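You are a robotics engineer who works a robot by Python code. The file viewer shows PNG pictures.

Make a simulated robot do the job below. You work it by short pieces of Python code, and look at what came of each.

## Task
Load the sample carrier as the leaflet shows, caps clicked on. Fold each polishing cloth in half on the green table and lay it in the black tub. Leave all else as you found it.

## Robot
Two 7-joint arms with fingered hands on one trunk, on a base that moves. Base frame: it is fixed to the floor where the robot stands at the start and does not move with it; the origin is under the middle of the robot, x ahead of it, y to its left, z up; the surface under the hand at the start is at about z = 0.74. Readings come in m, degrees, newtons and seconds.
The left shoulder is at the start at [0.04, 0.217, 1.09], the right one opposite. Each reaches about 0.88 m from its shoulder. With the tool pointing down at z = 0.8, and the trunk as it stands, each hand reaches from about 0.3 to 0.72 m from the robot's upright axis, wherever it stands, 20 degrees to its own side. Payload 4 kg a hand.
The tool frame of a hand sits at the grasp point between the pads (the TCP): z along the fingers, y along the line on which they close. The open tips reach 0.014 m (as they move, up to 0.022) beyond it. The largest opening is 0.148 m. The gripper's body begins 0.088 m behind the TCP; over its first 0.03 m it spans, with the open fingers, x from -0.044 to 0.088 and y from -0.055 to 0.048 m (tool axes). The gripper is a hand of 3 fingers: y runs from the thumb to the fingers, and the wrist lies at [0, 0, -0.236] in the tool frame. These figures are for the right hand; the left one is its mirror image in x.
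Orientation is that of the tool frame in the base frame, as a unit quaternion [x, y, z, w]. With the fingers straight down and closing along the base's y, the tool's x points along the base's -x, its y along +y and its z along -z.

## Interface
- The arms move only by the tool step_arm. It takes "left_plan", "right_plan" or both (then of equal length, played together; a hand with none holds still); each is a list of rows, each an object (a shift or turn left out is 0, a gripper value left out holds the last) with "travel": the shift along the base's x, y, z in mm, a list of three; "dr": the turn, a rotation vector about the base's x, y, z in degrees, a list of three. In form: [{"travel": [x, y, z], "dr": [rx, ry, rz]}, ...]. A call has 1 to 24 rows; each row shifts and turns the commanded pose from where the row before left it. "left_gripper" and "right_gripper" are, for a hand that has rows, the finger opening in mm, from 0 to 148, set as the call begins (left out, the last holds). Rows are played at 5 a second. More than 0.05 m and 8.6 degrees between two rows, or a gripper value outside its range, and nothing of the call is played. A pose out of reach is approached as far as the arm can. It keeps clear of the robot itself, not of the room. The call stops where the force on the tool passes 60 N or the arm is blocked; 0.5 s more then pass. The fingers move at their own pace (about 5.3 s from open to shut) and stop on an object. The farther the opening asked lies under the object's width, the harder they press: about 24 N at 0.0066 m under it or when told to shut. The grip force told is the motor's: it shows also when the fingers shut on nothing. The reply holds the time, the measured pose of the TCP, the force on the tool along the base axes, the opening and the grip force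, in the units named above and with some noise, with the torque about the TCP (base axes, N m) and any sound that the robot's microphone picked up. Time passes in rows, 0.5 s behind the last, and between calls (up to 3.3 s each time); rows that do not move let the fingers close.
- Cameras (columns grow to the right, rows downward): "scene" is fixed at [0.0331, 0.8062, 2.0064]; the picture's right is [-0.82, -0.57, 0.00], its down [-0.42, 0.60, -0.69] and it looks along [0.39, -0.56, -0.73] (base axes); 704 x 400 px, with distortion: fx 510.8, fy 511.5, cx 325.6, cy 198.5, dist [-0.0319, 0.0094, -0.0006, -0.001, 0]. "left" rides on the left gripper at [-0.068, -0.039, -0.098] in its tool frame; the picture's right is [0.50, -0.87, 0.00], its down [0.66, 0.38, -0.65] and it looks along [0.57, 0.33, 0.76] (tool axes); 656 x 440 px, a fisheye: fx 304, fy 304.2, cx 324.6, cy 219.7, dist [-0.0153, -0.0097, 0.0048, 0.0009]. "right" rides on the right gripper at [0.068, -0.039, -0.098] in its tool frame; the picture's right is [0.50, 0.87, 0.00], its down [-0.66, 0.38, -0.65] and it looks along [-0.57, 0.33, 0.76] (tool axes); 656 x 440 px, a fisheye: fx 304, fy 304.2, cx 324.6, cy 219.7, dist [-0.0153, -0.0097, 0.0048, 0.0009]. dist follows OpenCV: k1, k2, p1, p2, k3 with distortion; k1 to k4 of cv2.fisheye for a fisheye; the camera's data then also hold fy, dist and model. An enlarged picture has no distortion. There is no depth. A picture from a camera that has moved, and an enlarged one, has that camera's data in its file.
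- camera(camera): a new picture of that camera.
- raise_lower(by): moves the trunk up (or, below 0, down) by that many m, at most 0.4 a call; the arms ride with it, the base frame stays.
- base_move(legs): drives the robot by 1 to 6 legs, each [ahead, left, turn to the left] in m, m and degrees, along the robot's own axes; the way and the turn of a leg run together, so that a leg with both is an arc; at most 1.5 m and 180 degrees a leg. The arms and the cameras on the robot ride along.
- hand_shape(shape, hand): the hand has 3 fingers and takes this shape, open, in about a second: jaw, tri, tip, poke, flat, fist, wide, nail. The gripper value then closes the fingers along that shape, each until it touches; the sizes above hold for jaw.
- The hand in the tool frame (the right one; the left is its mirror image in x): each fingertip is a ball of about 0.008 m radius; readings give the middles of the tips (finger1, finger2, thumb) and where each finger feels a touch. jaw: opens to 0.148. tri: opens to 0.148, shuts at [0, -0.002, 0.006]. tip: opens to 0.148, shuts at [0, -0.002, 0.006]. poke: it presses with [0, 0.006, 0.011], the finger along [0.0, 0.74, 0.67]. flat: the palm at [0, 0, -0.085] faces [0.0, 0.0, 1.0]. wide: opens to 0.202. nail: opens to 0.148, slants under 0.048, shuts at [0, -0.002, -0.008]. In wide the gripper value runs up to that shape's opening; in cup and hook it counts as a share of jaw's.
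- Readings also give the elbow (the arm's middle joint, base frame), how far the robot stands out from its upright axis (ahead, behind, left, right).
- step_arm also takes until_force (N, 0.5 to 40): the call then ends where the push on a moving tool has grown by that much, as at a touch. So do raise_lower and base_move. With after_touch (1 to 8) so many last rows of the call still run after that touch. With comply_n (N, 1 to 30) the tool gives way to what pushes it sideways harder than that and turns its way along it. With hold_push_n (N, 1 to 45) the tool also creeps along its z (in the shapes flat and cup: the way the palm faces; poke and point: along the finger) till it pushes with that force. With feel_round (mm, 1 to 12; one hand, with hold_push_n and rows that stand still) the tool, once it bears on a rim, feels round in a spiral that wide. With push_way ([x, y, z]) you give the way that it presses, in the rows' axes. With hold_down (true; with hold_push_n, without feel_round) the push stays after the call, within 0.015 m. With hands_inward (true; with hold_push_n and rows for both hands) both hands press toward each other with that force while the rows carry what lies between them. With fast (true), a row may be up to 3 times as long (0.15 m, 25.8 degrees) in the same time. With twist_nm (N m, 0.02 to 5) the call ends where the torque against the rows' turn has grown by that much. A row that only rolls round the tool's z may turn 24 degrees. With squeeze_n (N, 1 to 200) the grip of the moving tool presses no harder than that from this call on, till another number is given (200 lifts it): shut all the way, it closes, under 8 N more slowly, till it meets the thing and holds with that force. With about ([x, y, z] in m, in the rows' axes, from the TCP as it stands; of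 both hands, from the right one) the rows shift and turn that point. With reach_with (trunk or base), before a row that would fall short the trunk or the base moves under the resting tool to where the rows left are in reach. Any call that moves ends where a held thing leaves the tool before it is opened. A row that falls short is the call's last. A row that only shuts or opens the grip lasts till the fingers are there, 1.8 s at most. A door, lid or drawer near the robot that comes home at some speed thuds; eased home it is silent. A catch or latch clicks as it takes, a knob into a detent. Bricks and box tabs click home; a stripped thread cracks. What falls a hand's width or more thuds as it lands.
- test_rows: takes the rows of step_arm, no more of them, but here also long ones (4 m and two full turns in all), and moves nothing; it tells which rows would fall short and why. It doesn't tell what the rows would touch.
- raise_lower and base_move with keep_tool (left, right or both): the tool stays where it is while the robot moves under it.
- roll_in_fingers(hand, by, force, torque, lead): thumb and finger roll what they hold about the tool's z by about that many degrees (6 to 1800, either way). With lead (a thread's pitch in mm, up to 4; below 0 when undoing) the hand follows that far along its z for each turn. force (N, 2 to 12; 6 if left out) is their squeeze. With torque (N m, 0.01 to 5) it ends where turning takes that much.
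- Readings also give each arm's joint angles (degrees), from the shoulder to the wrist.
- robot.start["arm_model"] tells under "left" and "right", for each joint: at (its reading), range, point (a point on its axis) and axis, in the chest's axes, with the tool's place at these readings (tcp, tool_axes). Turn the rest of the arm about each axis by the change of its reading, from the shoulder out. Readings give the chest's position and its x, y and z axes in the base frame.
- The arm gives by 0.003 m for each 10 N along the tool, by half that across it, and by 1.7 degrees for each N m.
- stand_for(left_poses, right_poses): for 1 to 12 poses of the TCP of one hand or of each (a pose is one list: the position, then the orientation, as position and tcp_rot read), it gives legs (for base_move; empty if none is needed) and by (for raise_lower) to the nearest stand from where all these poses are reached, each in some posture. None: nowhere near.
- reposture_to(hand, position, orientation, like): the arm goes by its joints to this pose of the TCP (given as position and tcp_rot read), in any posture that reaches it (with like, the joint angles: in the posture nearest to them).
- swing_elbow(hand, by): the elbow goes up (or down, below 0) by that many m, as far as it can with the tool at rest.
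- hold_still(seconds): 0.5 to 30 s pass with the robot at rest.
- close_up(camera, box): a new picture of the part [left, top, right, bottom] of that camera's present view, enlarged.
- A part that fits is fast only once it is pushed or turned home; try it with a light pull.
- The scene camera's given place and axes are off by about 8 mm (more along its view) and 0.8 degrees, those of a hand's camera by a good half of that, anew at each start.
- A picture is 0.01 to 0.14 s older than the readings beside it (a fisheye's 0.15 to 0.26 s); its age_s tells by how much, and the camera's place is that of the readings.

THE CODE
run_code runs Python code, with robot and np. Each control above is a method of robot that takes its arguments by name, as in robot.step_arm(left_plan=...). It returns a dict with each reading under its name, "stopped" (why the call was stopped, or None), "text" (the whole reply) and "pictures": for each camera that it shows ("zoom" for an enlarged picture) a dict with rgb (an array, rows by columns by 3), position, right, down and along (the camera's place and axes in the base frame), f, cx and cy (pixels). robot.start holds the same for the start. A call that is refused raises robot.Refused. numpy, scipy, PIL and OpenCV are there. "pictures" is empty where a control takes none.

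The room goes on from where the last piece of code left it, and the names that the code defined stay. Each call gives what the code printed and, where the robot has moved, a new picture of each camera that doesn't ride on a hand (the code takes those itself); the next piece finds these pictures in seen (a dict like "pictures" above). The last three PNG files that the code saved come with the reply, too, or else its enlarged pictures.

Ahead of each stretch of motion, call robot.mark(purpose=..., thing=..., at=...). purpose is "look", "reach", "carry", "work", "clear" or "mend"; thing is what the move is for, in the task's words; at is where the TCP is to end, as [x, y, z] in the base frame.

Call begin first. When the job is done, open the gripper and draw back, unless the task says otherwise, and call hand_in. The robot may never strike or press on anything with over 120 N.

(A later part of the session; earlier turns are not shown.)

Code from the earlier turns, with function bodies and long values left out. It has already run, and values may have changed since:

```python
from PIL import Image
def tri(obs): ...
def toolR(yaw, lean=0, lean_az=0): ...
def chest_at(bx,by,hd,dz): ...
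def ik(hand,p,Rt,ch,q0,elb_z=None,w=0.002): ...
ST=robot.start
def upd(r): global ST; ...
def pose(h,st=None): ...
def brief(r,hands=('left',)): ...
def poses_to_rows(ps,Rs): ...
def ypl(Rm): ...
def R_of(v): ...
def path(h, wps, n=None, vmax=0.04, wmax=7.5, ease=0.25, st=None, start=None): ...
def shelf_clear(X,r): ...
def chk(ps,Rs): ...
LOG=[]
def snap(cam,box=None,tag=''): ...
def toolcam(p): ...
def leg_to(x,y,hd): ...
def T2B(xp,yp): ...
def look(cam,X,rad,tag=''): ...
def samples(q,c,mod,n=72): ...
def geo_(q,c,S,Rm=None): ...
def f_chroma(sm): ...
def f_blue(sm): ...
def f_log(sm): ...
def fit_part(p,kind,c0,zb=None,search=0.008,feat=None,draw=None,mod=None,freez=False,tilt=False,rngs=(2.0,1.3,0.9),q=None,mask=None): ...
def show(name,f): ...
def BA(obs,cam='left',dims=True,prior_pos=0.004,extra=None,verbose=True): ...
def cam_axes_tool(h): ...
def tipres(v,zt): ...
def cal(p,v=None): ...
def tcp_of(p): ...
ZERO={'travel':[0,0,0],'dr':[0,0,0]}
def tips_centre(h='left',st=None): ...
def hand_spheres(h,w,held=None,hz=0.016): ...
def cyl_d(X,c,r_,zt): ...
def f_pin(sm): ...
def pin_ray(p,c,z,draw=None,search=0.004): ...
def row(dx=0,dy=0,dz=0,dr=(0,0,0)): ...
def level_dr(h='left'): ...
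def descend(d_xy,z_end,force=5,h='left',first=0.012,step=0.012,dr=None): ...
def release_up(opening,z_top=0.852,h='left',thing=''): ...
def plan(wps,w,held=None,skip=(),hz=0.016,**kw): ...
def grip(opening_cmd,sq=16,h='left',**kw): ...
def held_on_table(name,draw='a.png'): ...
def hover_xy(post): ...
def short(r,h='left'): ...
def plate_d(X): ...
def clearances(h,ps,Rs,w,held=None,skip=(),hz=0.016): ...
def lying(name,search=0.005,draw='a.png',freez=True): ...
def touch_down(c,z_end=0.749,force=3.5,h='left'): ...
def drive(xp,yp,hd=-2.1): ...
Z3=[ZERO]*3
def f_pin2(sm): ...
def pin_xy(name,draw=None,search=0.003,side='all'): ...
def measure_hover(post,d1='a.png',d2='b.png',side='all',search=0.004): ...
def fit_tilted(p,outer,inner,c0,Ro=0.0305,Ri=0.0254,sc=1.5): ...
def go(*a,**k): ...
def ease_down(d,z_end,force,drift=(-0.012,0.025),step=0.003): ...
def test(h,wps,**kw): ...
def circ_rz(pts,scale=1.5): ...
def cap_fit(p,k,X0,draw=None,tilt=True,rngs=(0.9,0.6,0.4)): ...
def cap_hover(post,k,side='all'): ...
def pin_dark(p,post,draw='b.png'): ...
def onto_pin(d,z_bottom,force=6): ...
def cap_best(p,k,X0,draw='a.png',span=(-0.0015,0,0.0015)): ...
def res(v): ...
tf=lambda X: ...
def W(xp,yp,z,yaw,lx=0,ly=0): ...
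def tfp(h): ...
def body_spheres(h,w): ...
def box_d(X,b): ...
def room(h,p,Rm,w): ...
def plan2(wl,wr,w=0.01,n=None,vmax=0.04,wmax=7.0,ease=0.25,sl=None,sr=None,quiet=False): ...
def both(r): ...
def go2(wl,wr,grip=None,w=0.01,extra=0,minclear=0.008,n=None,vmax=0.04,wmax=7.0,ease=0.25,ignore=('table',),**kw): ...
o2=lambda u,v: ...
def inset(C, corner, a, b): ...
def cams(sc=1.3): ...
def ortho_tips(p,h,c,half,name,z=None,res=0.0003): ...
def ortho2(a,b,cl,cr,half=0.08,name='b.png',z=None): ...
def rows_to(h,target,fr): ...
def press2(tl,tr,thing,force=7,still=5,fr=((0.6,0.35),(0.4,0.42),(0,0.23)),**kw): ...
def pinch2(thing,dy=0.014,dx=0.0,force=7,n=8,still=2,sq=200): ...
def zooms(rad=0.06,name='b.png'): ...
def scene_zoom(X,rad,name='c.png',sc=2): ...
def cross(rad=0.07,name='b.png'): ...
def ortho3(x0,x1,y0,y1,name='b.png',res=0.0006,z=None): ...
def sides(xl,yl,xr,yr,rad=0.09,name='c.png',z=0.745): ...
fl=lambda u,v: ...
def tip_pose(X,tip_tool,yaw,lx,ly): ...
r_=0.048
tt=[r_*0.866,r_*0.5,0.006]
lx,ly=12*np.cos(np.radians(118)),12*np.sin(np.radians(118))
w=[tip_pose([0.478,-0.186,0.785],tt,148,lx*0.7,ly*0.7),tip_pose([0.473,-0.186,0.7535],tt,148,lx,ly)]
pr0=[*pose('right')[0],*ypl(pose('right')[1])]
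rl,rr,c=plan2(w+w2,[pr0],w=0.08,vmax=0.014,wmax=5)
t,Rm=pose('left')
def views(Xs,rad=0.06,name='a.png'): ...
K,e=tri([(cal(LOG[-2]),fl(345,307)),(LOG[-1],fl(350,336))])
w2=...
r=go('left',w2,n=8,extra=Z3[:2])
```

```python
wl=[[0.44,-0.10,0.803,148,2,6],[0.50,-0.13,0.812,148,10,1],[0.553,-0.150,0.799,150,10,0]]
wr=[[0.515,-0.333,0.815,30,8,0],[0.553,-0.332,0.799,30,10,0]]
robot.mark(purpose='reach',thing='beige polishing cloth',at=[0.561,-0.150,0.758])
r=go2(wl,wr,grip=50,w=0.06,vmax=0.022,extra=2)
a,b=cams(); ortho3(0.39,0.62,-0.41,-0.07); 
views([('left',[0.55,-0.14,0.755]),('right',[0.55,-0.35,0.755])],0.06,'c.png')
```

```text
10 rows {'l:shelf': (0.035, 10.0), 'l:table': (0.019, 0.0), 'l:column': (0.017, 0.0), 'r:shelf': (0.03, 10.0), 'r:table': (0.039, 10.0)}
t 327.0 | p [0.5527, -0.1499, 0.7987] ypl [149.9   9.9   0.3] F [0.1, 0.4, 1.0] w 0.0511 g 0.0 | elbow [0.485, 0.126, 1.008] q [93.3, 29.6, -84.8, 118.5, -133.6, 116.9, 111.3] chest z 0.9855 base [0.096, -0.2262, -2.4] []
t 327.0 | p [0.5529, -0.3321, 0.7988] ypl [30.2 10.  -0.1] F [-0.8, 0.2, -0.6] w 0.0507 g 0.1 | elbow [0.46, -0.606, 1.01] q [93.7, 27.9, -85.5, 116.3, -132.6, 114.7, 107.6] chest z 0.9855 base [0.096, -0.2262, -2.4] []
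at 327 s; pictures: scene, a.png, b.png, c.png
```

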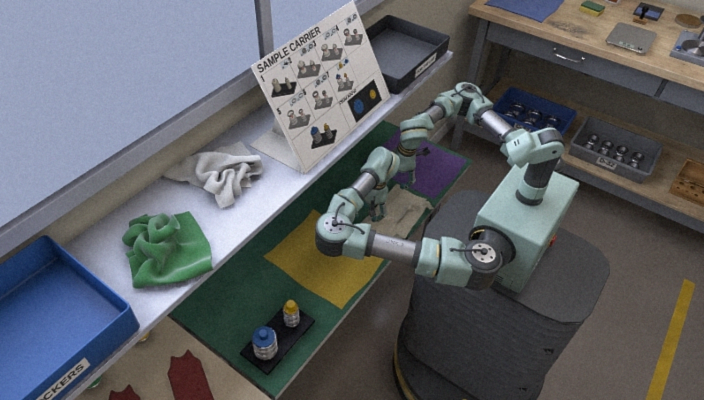

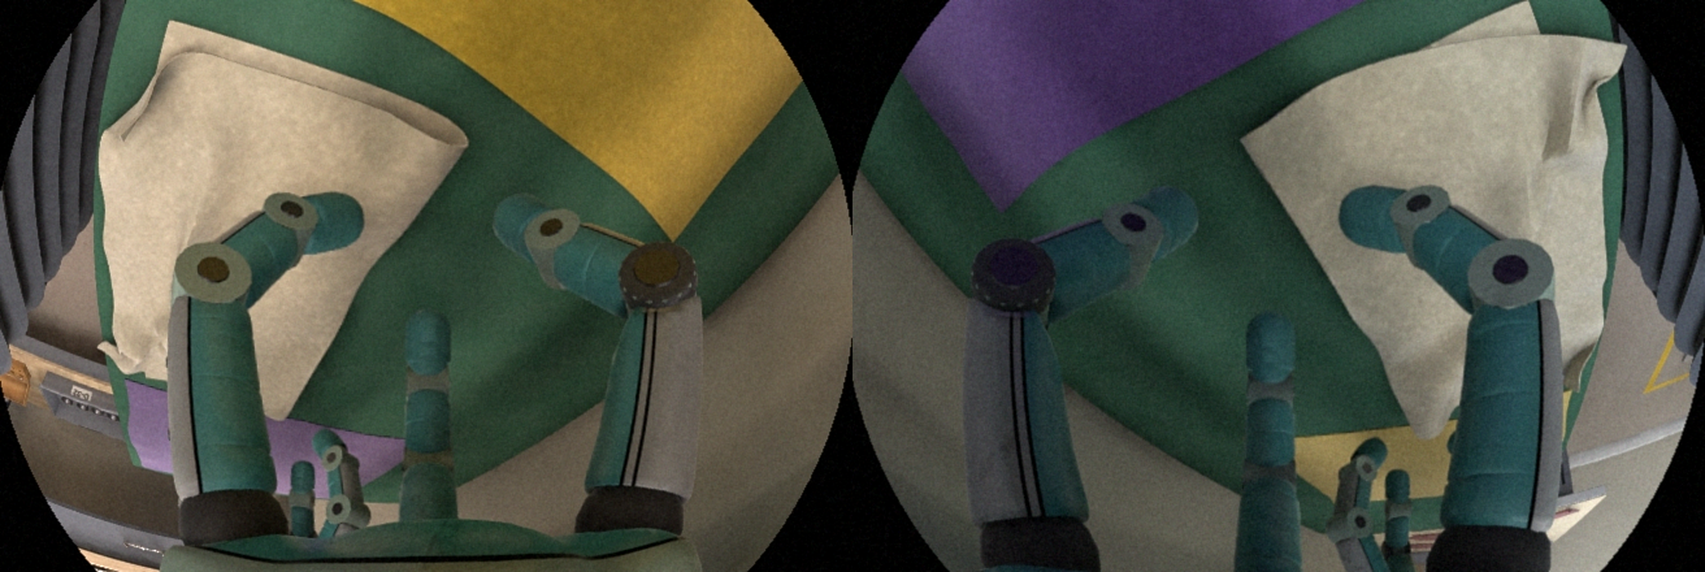

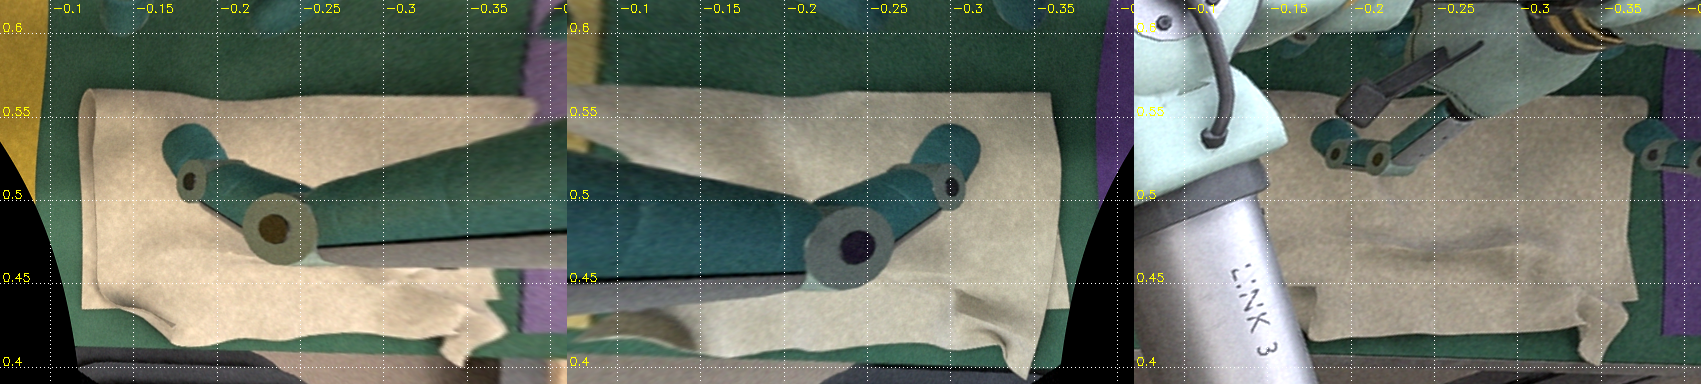

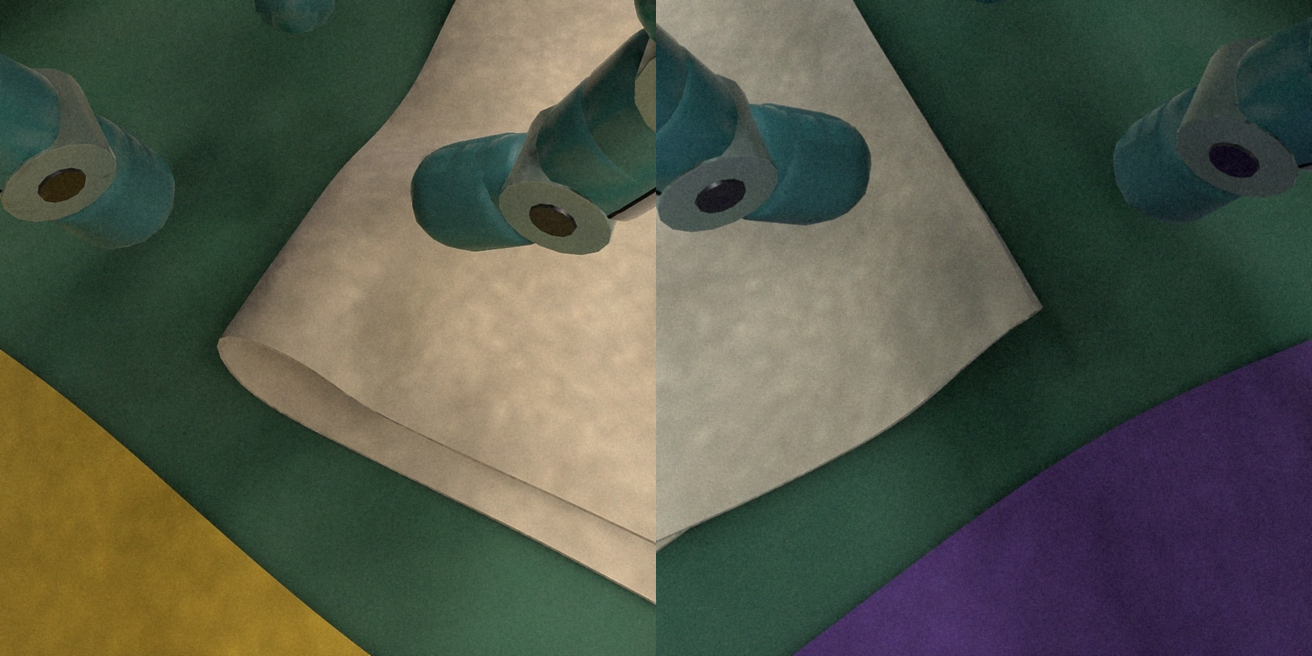

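```python
r=go2([[0.561,-0.151,0.778,150,4,0],[0.562,-0.152,0.7585,150,0,0]],[[0.561,-0.332,0.778,30,4,0],[0.562,-0.332,0.7585,30,0,0]],w=0.05,vmax=0.016,extra=1)
views([('left',[0.555,-0.15,0.755]),('right',[0.555,-0.335,0.755])],0.06,'a.png'); cross(0.08,'b.png');
```

```text
4 rows {'l:shelf': (0.028, 1.5), 'l:table': (0.005, 4.0), 'r:shelf': (0.025, 1.5), 'r:table': (0.005, 4.0)}
t 328.5 | p [0.5626, -0.1516, 0.7585] ypl [149.9   0.4  -0.1] F [0.7, -0.1, 0.3] w 0.0511 g 0.0 | elbow [0.488, 0.12, 0.979] q [88.4, 28.5, -85.8, 108.4, -128.8, 114.5, 104.1] chest z 0.9855 base [0.096, -0.2262, -2.4] []
t 328.5 | p [0.5627, -0.3318, 0.758] ypl [29.7  0.1  0. ] F [0.0, 0.1, 0.1] w 0.0507 g 0.0 | elbow [0.466, -0.595, 0.984] q [89.3, 26.2, -87.1, 105.4, -127.4, 113.2, 100.0] chest z 0.9855 base [0.096, -0.2262, -2.4] []
at 328 s; pictures: scene, a.png, b.png
```

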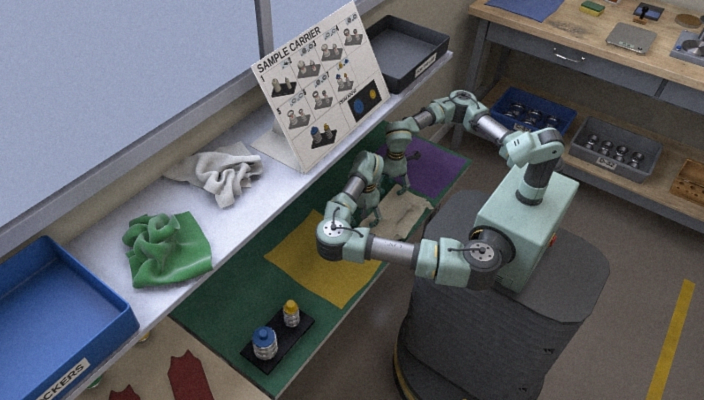

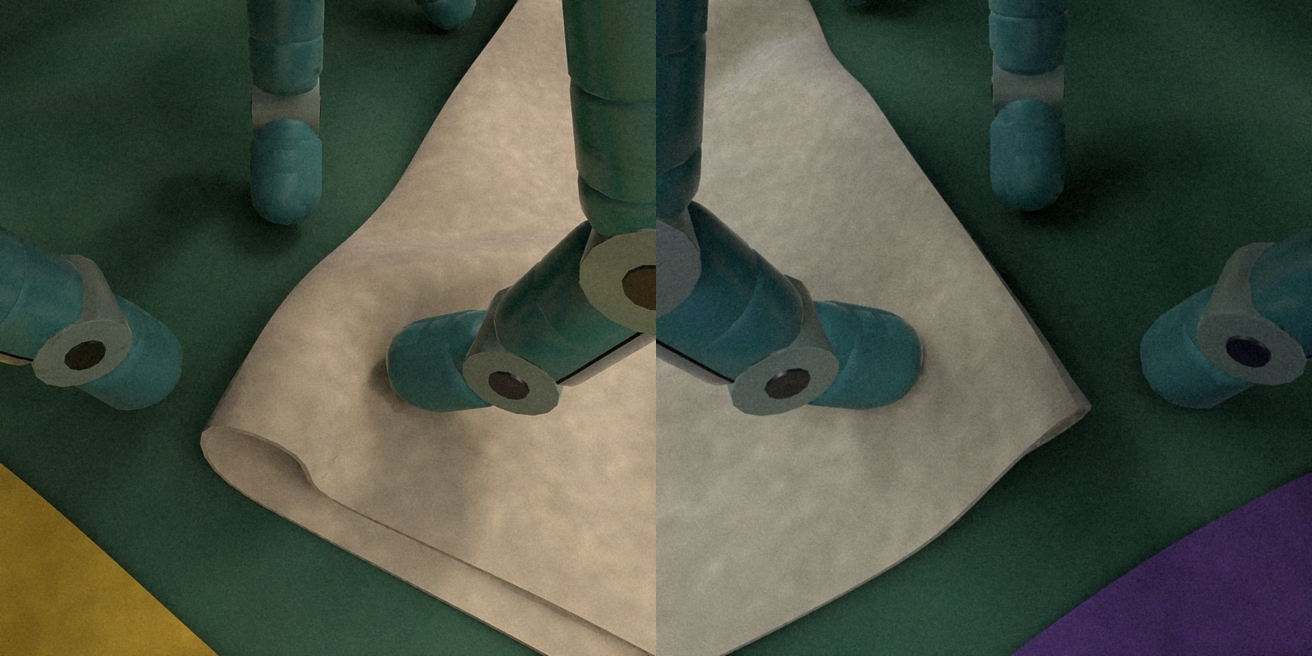

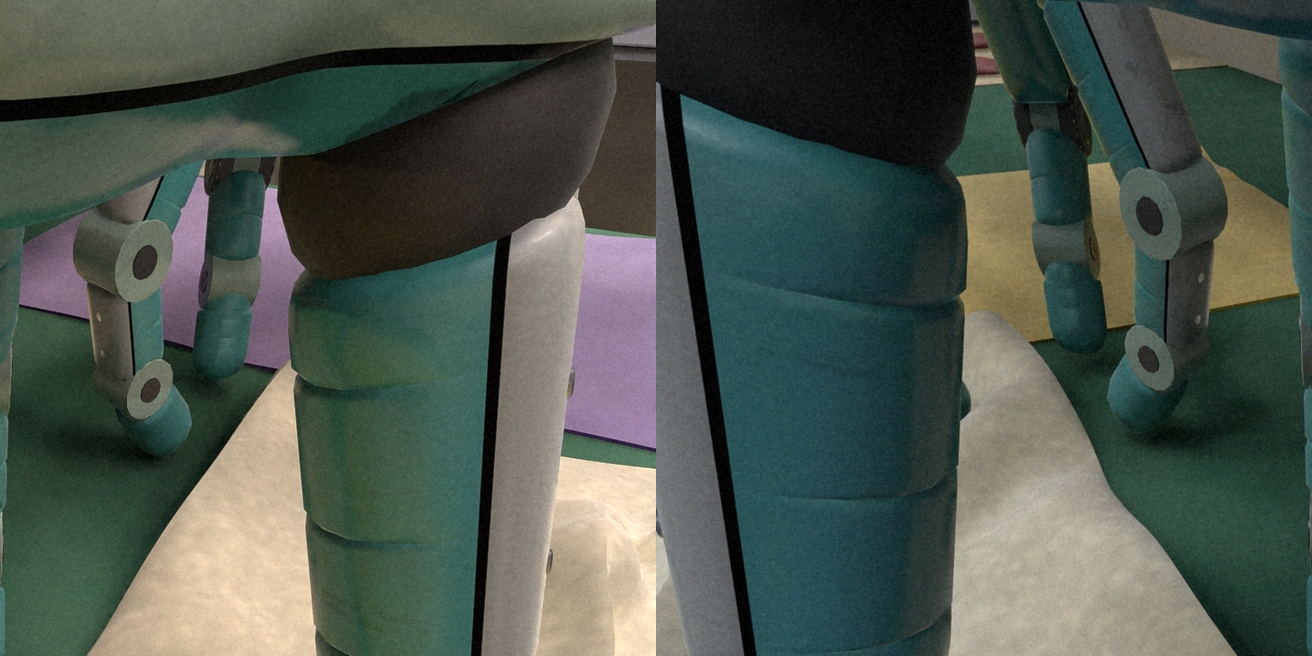

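```python
robot.mark(purpose='work',thing='beige polishing cloth',at=[0.564,-0.154,0.758])
r=upd(robot.step_arm(left_plan=[row(0.0003,-0.0003,-0.0001)]*8+[ZERO]*3,right_plan=[row(0.0003,0.0003,-0.0001)]*8+[ZERO]*3,left_gripper=0,right_gripper=0,squeeze_n=14)); both(r)
print(r['left_fingertips'],r['right_fingertips'])
views([('left',[0.555,-0.15,0.755]),('right',[0.555,-0.335,0.755])],0.06,'a.png'); cross(0.08,'c.png'); ortho3(0.39,0.62,-0.41,-0.07);
```

```text
t 333.2 | p [0.5643, -0.1538, 0.7583] ypl [149.9   0.4  -0.1] F [-0.5, 0.7, 0.9] w 0.0 g 14.0 | elbow [0.489, 0.117, 0.979] q [88.4, 28.1, -85.8, 107.7, -128.8, 114.4, 103.9] chest z 0.9855 base [0.096, -0.2262, -2.4] []
t 333.2 | p [0.564, -0.3298, 0.7587] ypl [29.5  0.   0. ] F [-1.8, -0.8, 3.0] w 0.0 g 14.0 | elbow [0.467, -0.593, 0.984] q [89.4, 25.7, -87.1, 104.7, -127.3, 113.3, 99.8] chest z 0.9855 base [0.096, -0.2262, -2.4] []
[[-0.0093, 0.0076, 0.0066], [0.0052, 0.0016, 0.0055], [-0.0001, -0.0069, 0.0074]] [[0.0042, 0.0034, 0.0078], [-0.0056, 0.0024, 0.0081], [0.0004, -0.0054, 0.0066]]
at 338 s; pictures: scene, a.png, c.png, b.png
```

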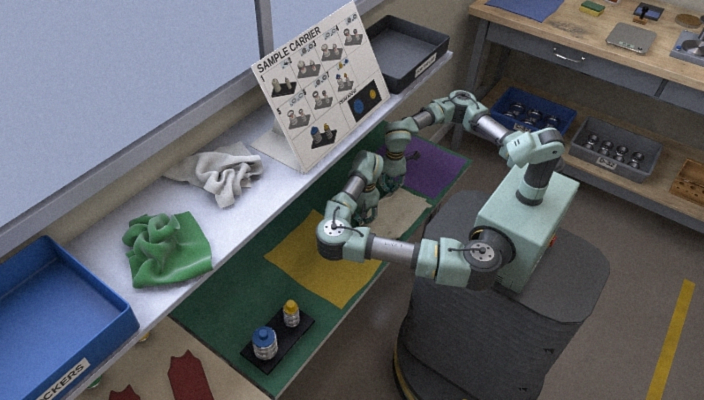

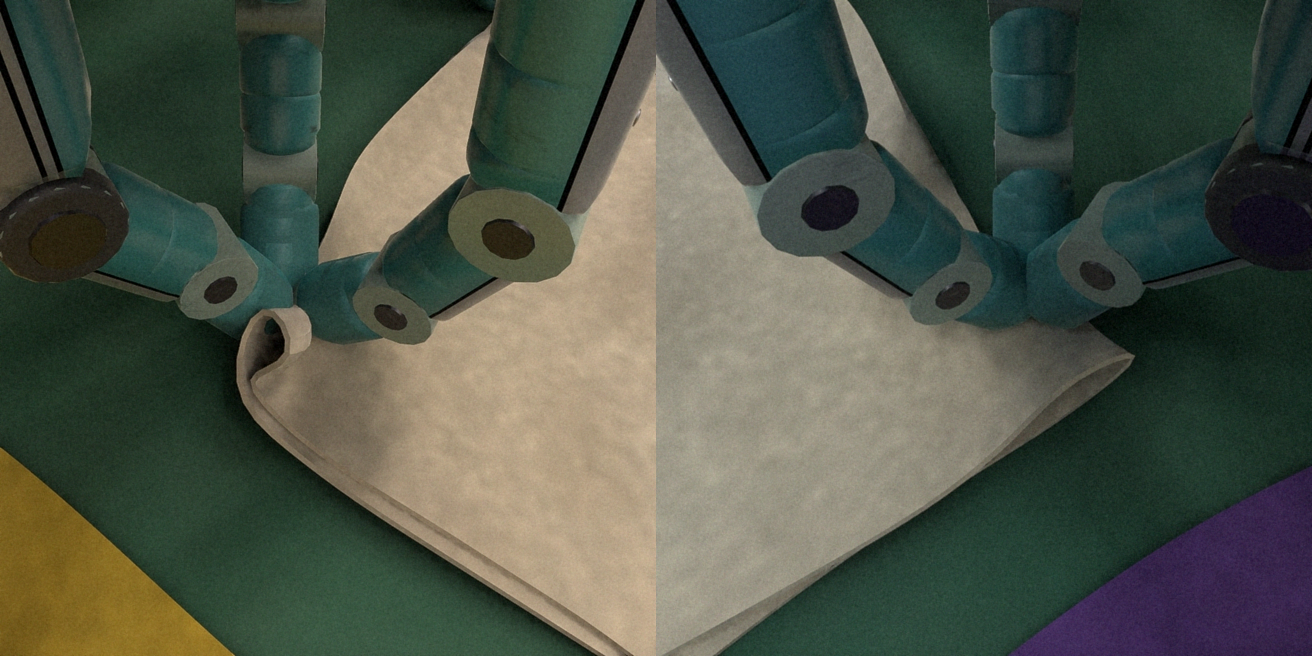

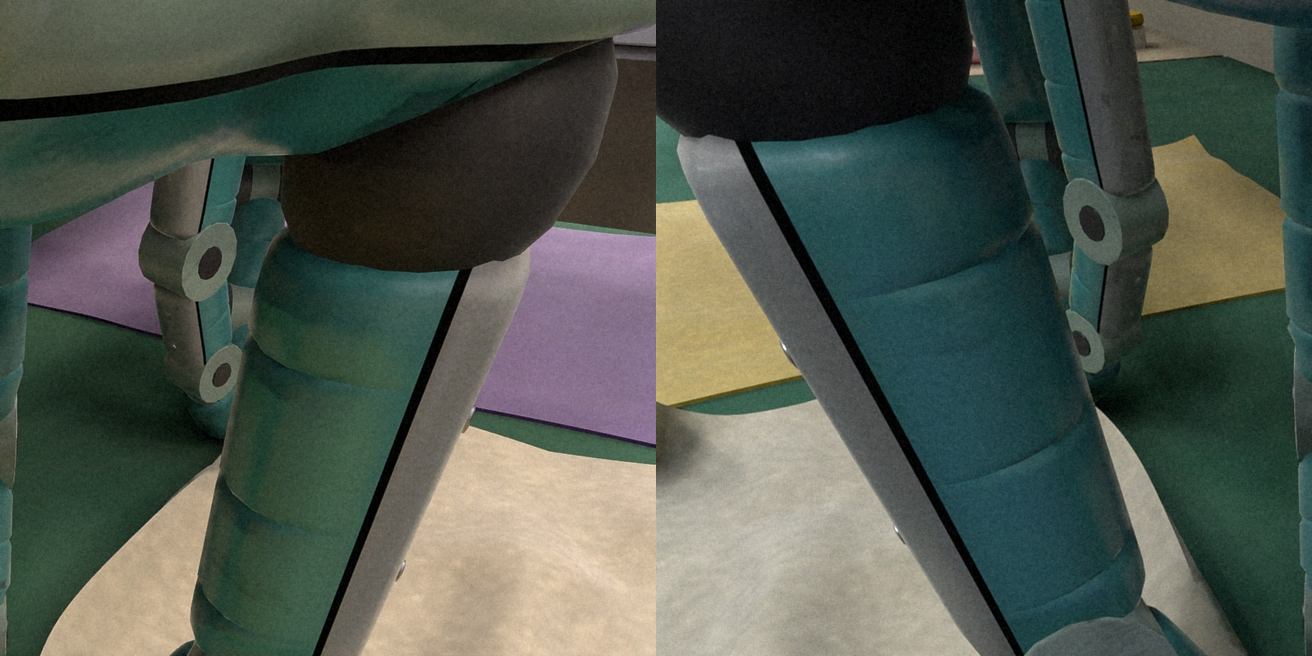

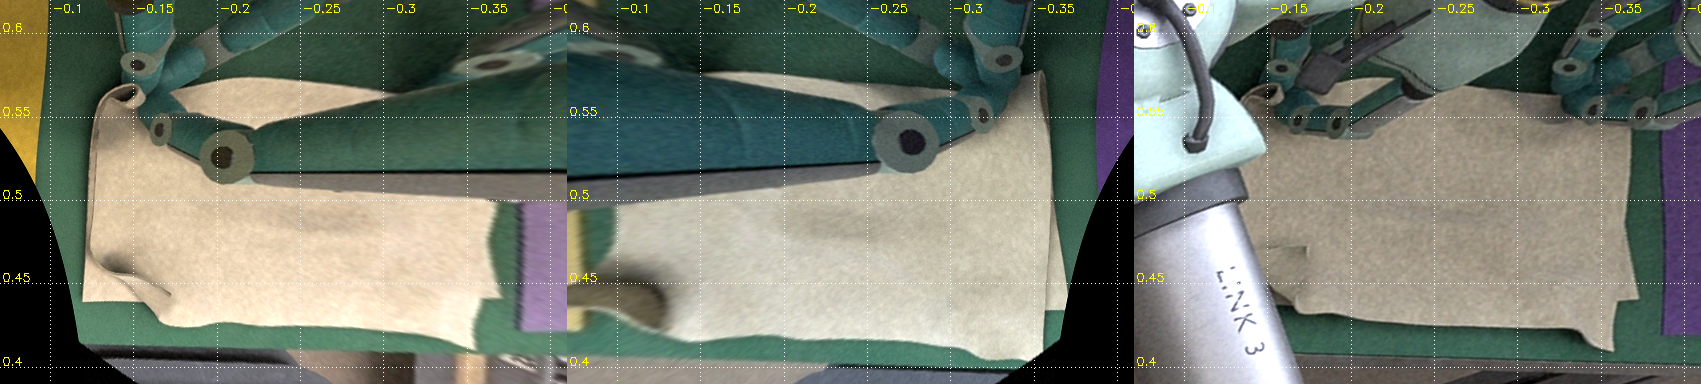

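```python
robot.mark(purpose='mend',thing='beige polishing cloth',at=[0.563,-0.330,0.758])
r=upd(robot.step_arm(right_plan=[row(0,0,0.0004,(0,0.6,0))]*2+[row(0,0,0,(0,0.5,0))]*6+[ZERO]*3,right_gripper=56)); both(r)
t,Rm=pose('right'); print(t+np.array(ST['right_fingertips'])@Rm.T)
views([('left',[0.555,-0.335,0.75]),('right',[0.555,-0.335,0.755])],0.06,'a.png'); ortho3(0.39,0.62,-0.41,-0.07); scene_zoom([0.54,-0.33,0.75],0.08);
```

```text
t 340.8 | p [0.5644, -0.1541, 0.7582] ypl [149.9   0.4  -0.1] F [-0.3, 1.2, 1.2] w 0.0 g 14.0 | elbow [0.489, 0.117, 0.979] q [88.4, 28.0, -85.8, 107.8, -128.8, 114.4, 104.0] chest z 0.9855 base [0.096, -0.2262, -2.4] []
t 340.8 | p [0.5648, -0.3295, 0.7587] ypl [29.7 -4.3  0.1] F [0.1, -0.2, 0.1] w 0.0559 g 0.0 | elbow [0.469, -0.587, 0.985] q [89.5, 24.7, -87.4, 100.3, -124.0, 114.6, 96.0] chest z 0.9855 base [0.096, -0.2262, -2.4] []
[[ 0.5287 -0.3296  0.7557]
 [ 0.582  -0.2986  0.7515]
 [ 0.5814 -0.3598  0.7516]]
at 341 s; pictures: scene, a.png, b.png, c.png
```

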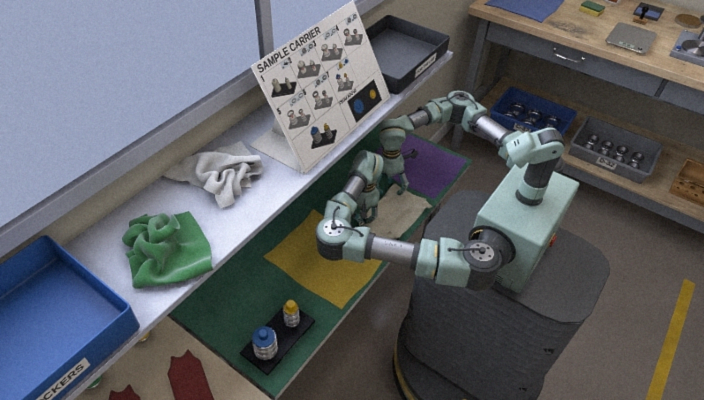

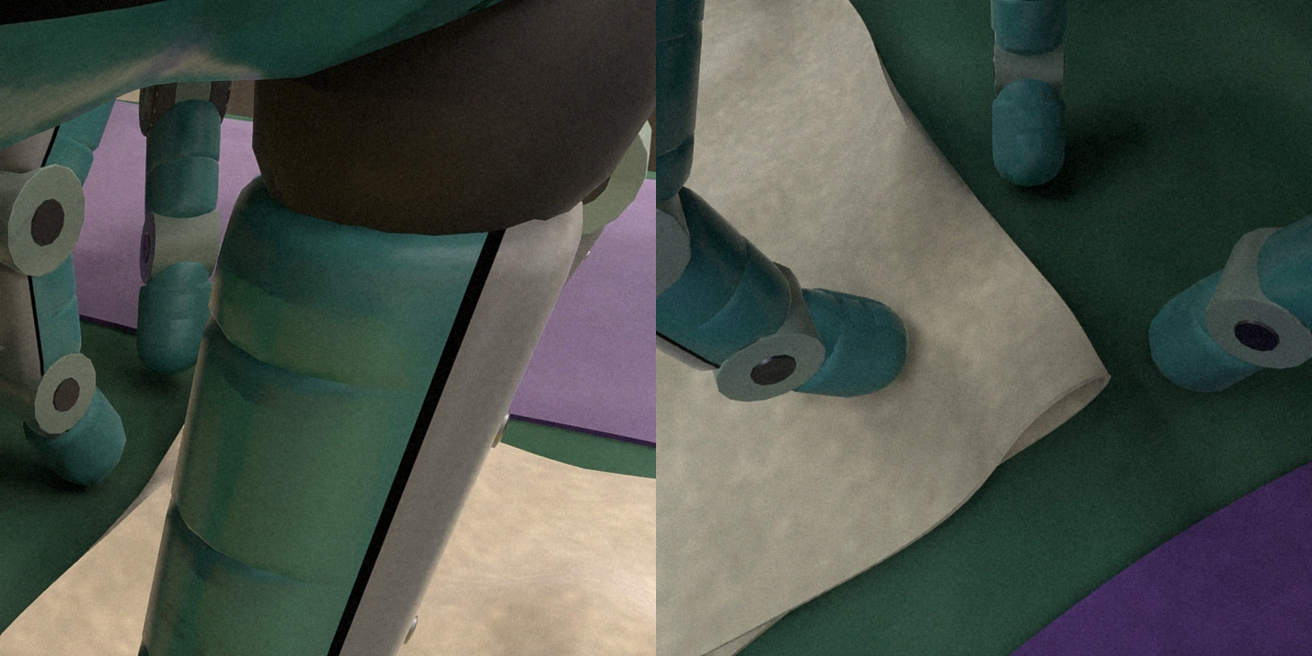

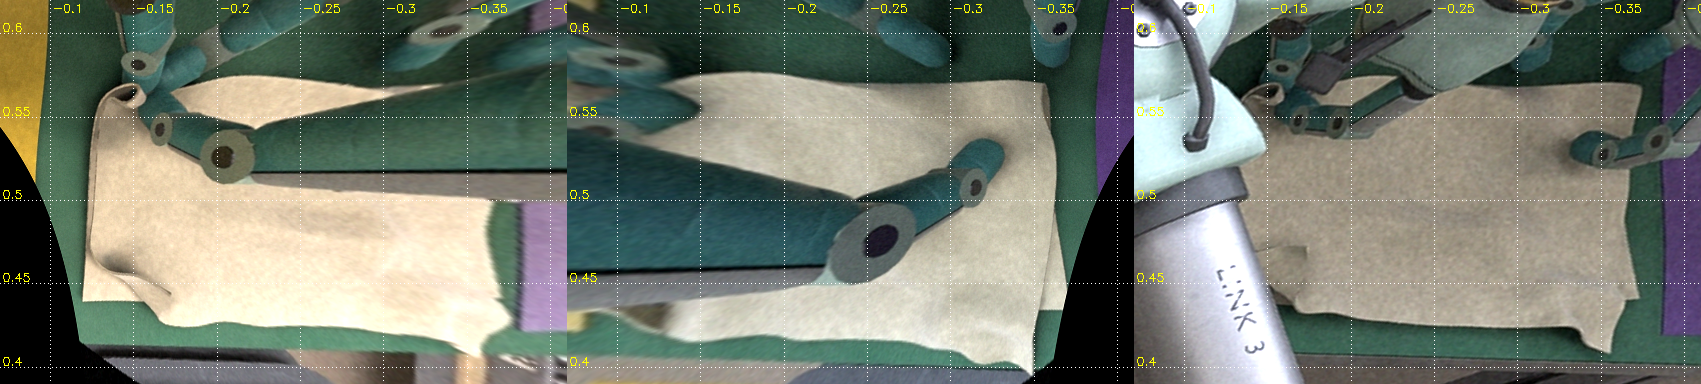

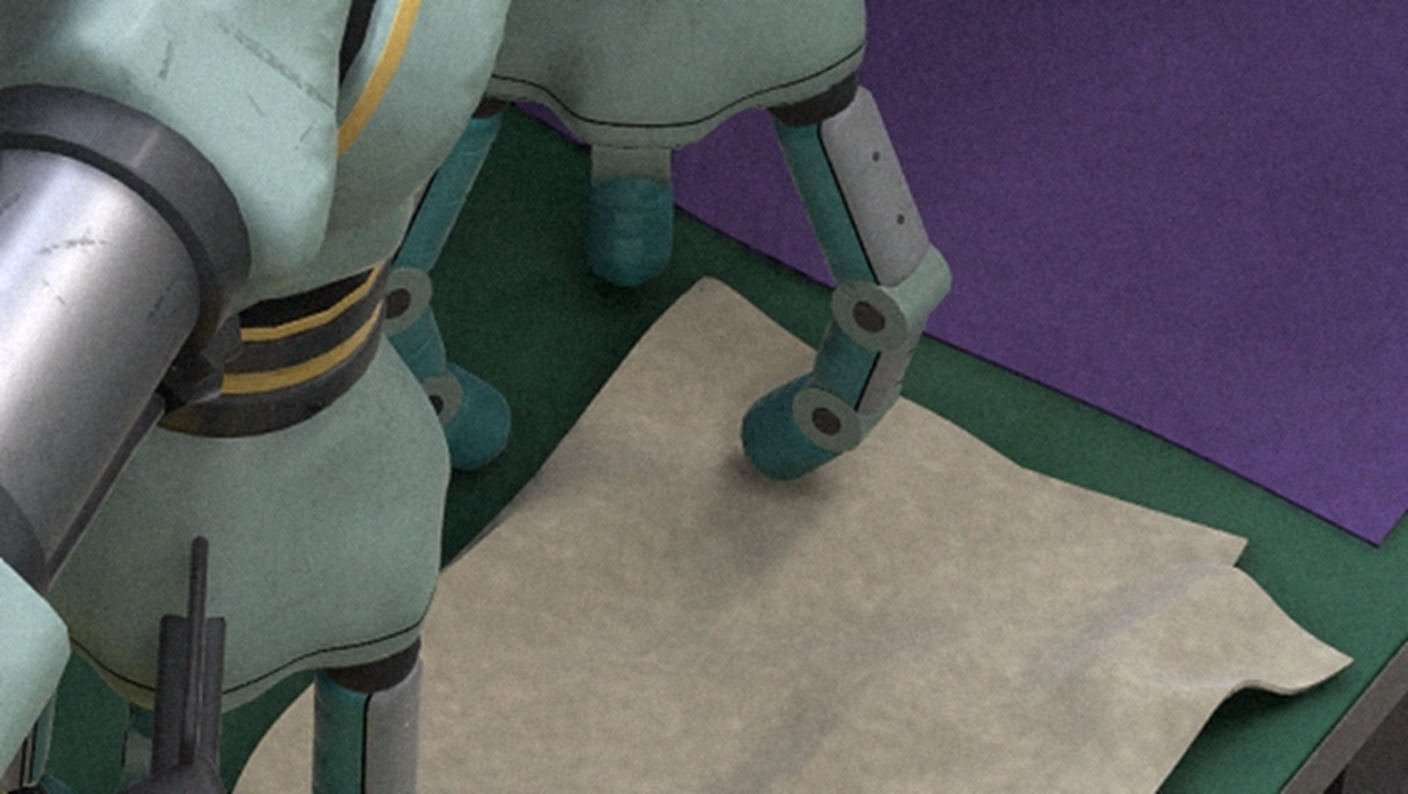

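```python
r=upd(robot.step_arm(right_plan=[row(0,0.002,-0.002),row(0,0.001,-0.0013)])); short(r,'right')
r=upd(robot.step_arm(right_plan=[row(-0.0022,0,0)]*5+[ZERO],right_gripper=26)); short(r,'right')
t,Rm=pose('right'); print(t+np.array(ST['right_fingertips'])@Rm.T)
views([('left',[0.555,-0.335,0.75]),('right',[0.555,-0.335,0.755])],0.05,'a.png'); scene_zoom([0.54,-0.33,0.75],0.08);
```

```text
t 341.6 | p [0.5648, -0.3268, 0.7564] ypl [29.6 -4.2  0.2] F [0.2, -0.7, 2.9] w 0.0559 g 0.2 | elbow [0.47, -0.585, 0.983] q [89.2, 24.4, -87.4, 100.2, -124.3, 114.4, 96.4] chest z 0.9855 base [0.096, -0.2262, -2.4] []
t 343.4 | p [0.5536, -0.3269, 0.7552] ypl [29.6 -4.3  0.1] F [1.2, -0.4, 0.6] w 0.0192 g 1.3 | elbow [0.469, -0.588, 0.981] q [88.8, 25.0, -87.1, 102.9, -124.4, 114.6, 98.3] chest z 0.9855 base [0.096, -0.2262, -2.4] []
[[ 0.5413 -0.3261  0.7528]
 [ 0.561  -0.3162  0.7507]
 [ 0.5604 -0.3389  0.7504]]
at 344 s; pictures: scene, a.png, c.png
```

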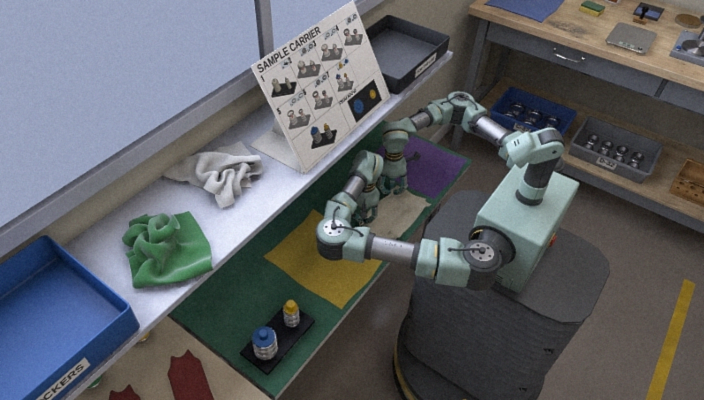

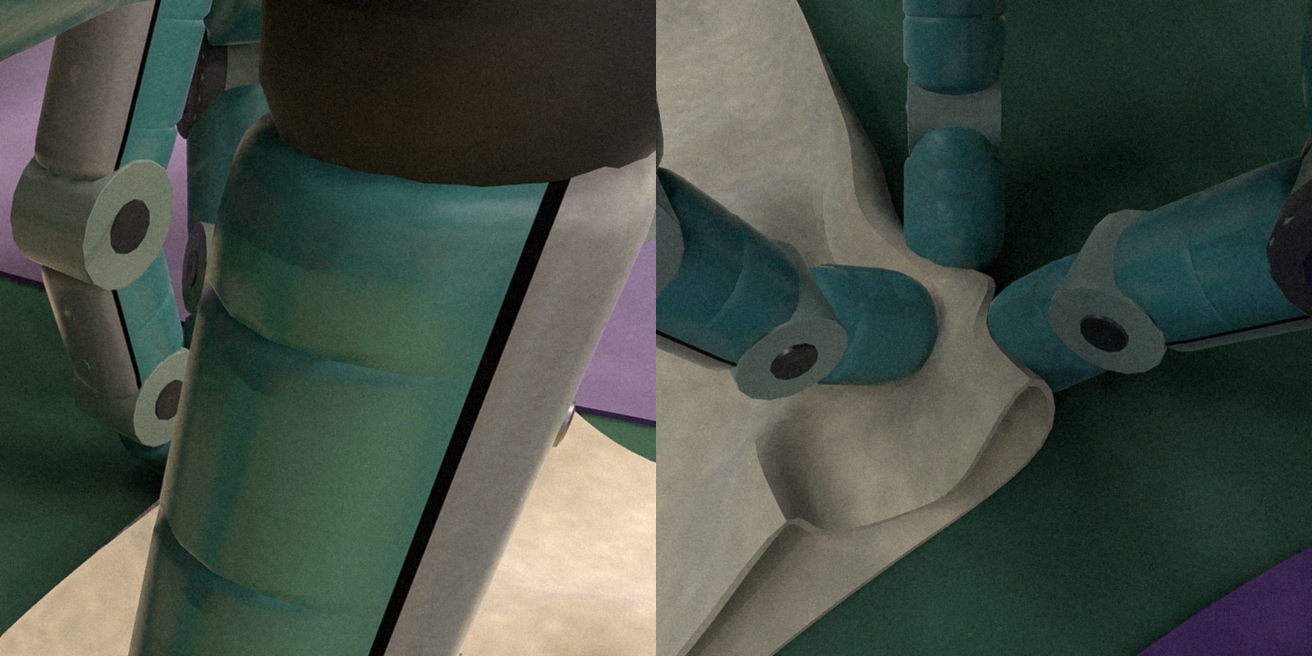

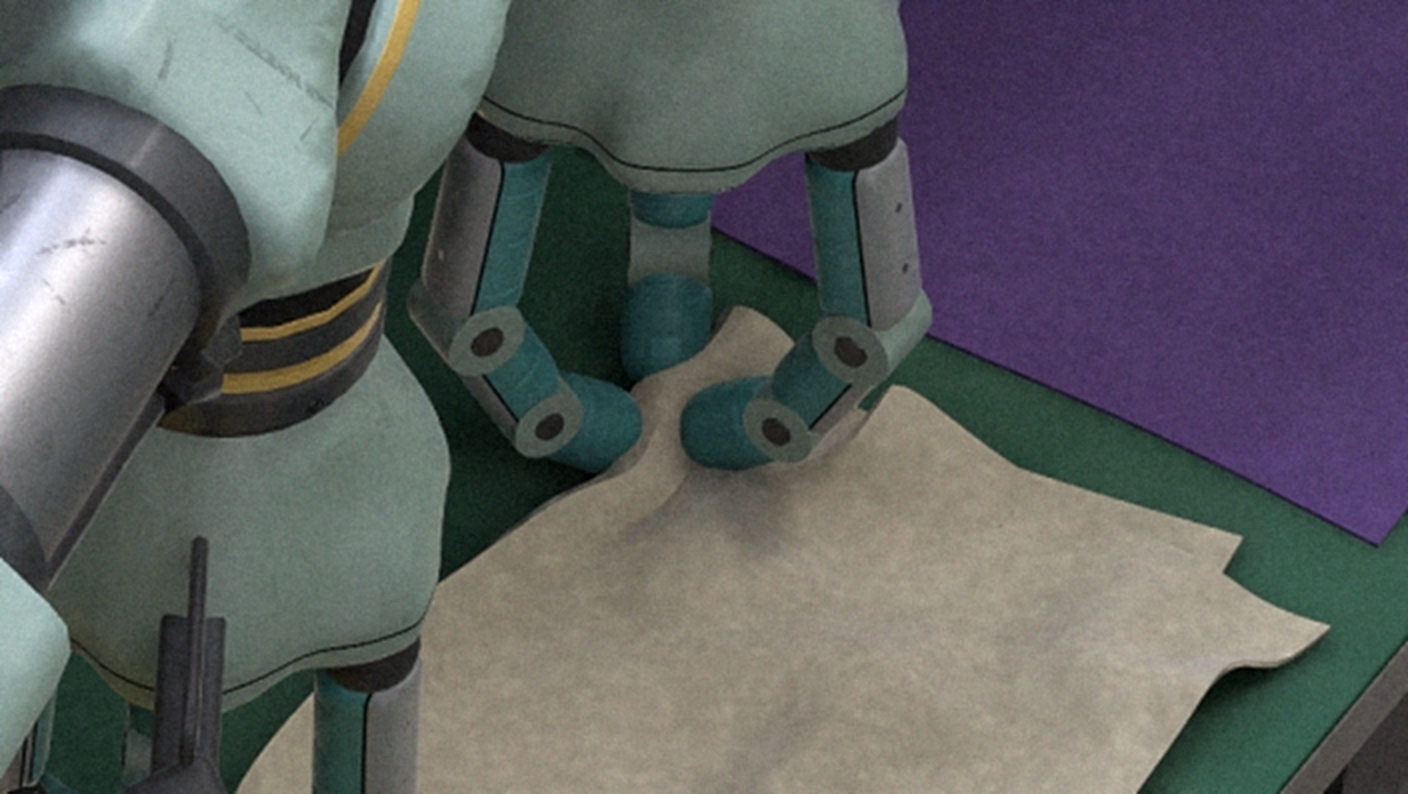

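```python
r=upd(robot.step_arm(right_plan=[row(-0.001,0,0)]*3+[ZERO]*3,right_gripper=0,squeeze_n=14)); both(r)
t,Rm=pose('right'); print(t+np.array(ST['right_fingertips'])@Rm.T)
views([('left',[0.56,-0.154,0.75]),('right',[0.553,-0.33,0.755])],0.04,'a.png'); ortho3(0.39,0.62,-0.41,-0.07); scene_zoom([0.51,-0.245,0.75],0.14);
```

```text
t 345.1 | p [0.5645, -0.1542, 0.7582] ypl [149.9   0.4  -0.1] F [-0.5, 0.5, 1.3] w 0.0 g 13.6 | elbow [0.489, 0.117, 0.979] q [88.4, 28.0, -85.8, 107.8, -128.8, 114.4, 104.0] chest z 0.9855 base [0.096, -0.2262, -2.4] []
t 345.1 | p [0.5513, -0.3261, 0.756] ypl [29.6 -4.3  0.1] F [1.8, 0.9, 1.4] w 0.0159 g 14.1 | elbow [0.469, -0.589, 0.981] q [88.8, 25.0, -86.9, 103.5, -124.4, 114.7, 98.8] chest z 0.9855 base [0.096, -0.2262, -2.4] []
[[ 0.542  -0.326   0.7546]
 [ 0.5554 -0.3179  0.7531]
 [ 0.5565 -0.3359  0.7521]]
at 345 s; pictures: scene, a.png, b.png, c.png
```

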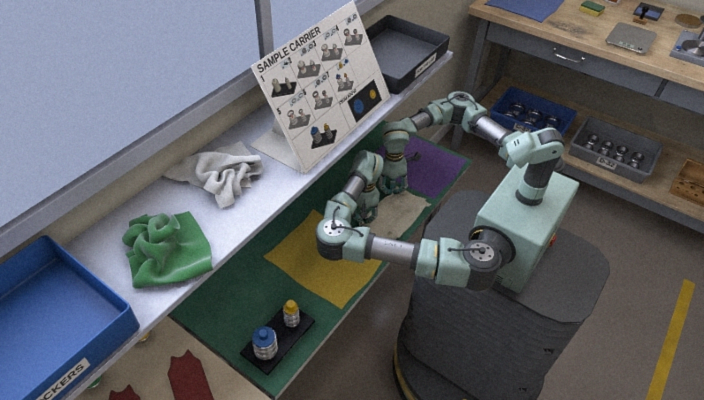

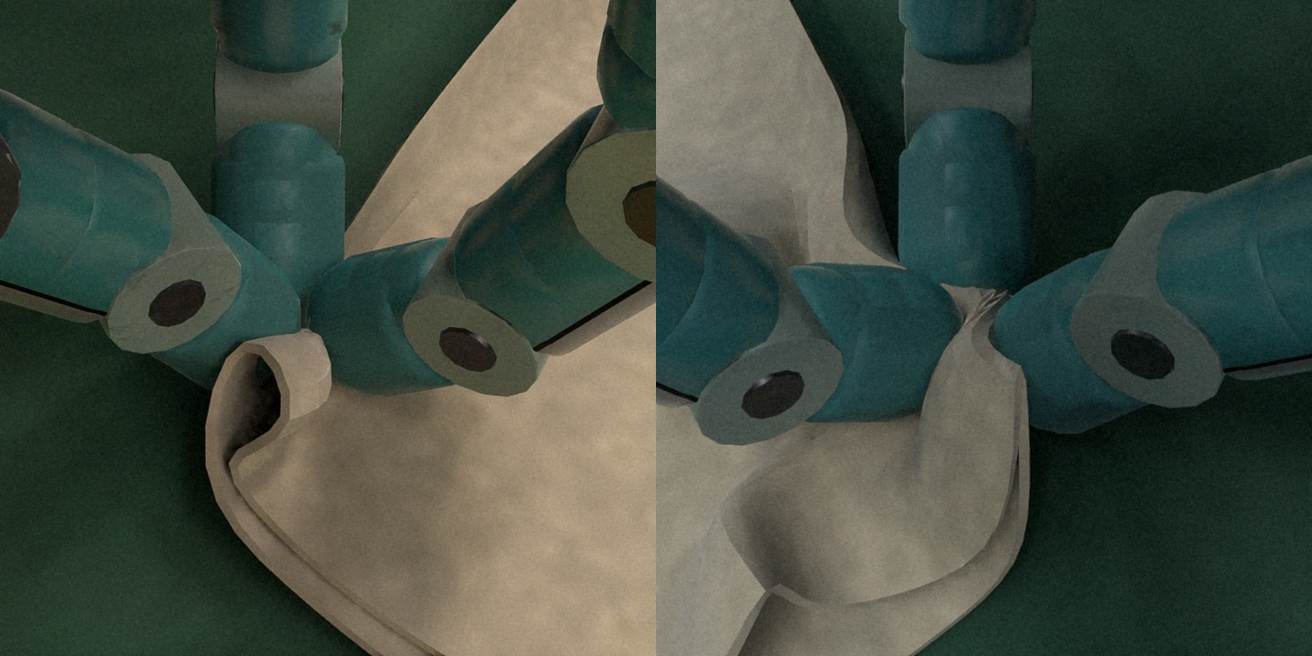

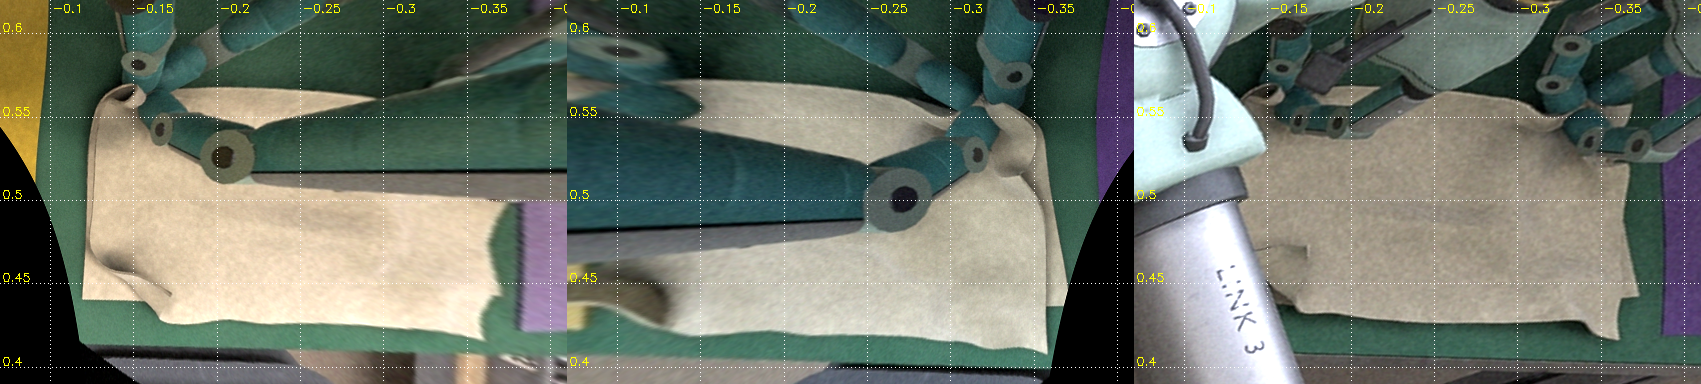

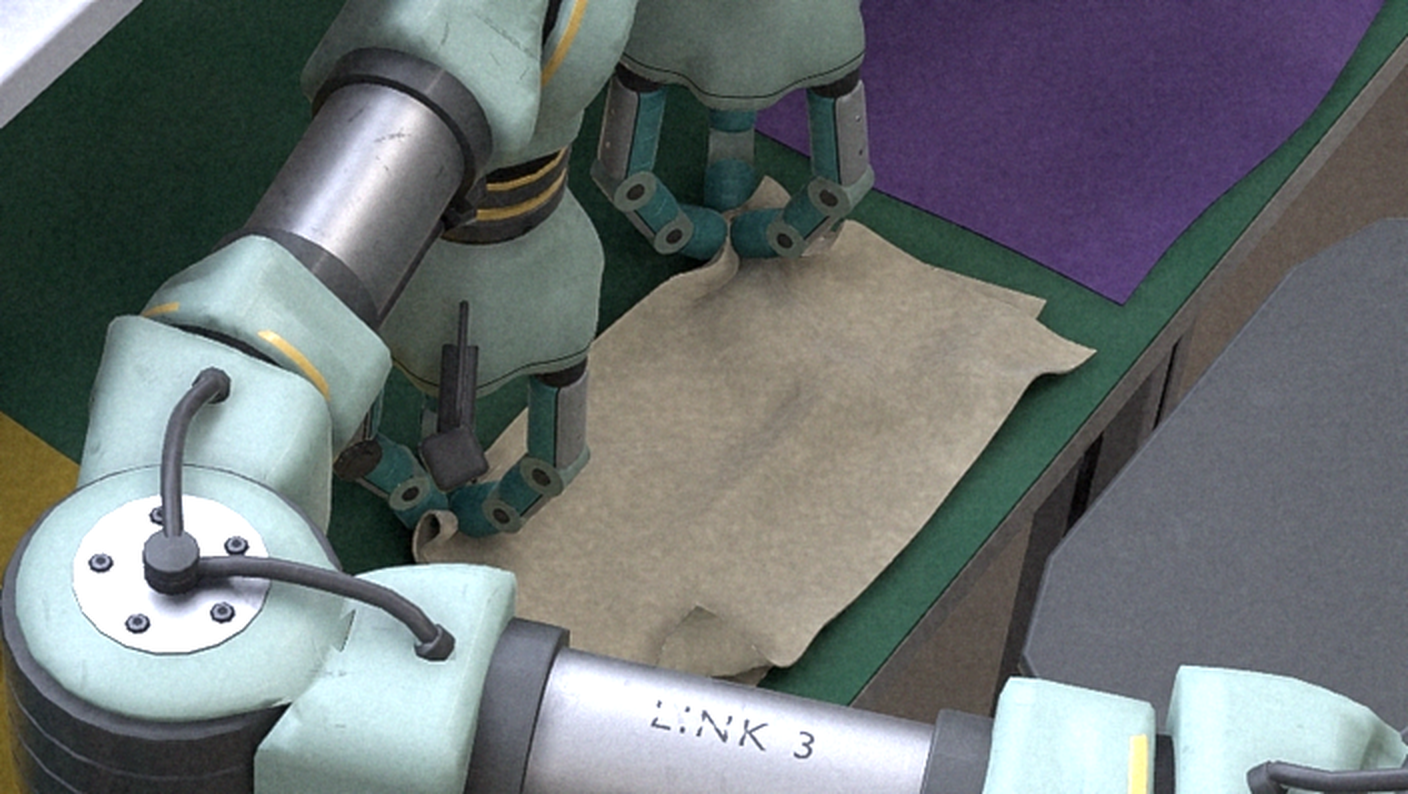

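```python
robot.mark(purpose='carry',thing='beige polishing cloth',at=[0.45,-0.15,0.93])
try: r=go2([[0.560,-0.154,0.772,150,2,0],[0.540,-0.155,0.803,150,8,0]],[[0.549,-0.326,0.770,30,-1,0],[0.535,-0.325,0.803,30,7,0]],vmax=0.014,extra=2)
except RuntimeError as e: print(e)
a,b=cams(); views([('left',[0.53,-0.15,0.775]),('right',[0.53,-0.33,0.775])],0.07,'b.png'); scene_zoom([0.50,-0.245,0.77],0.14);
```

```text
5 rows {'l:shelf': (0.027, 3.0), 'l:table': (0.005, 0.0), 'r:shelf': (0.025, 3.0), 'r:table': (0.002, 0.0), 'hands': (0.037, 5.0)}
t 346.8 | p [0.5403, -0.1549, 0.802] ypl [149.9   7.6   0.1] F [0.2, 0.4, 0.0] w 0.0 g 14.4 | elbow [0.487, 0.122, 1.009] q [93.3, 28.9, -83.8, 118.7, -131.3, 118.0, 112.0] chest z 0.9855 base [0.096, -0.2262, -2.4] []
t 346.8 | p [0.5344, -0.3252, 0.8022] ypl [30.  7. -0.] F [-0.3, 0.5, -0.8] w 0.0159 g 14.0 | elbow [0.462, -0.601, 1.012] q [93.8, 27.1, -84.4, 117.2, -129.8, 116.2, 108.8] chest z 0.9855 base [0.096, -0.2262, -2.4] []
at 347 s; pictures: scene, a.png, b.png, c.png
```

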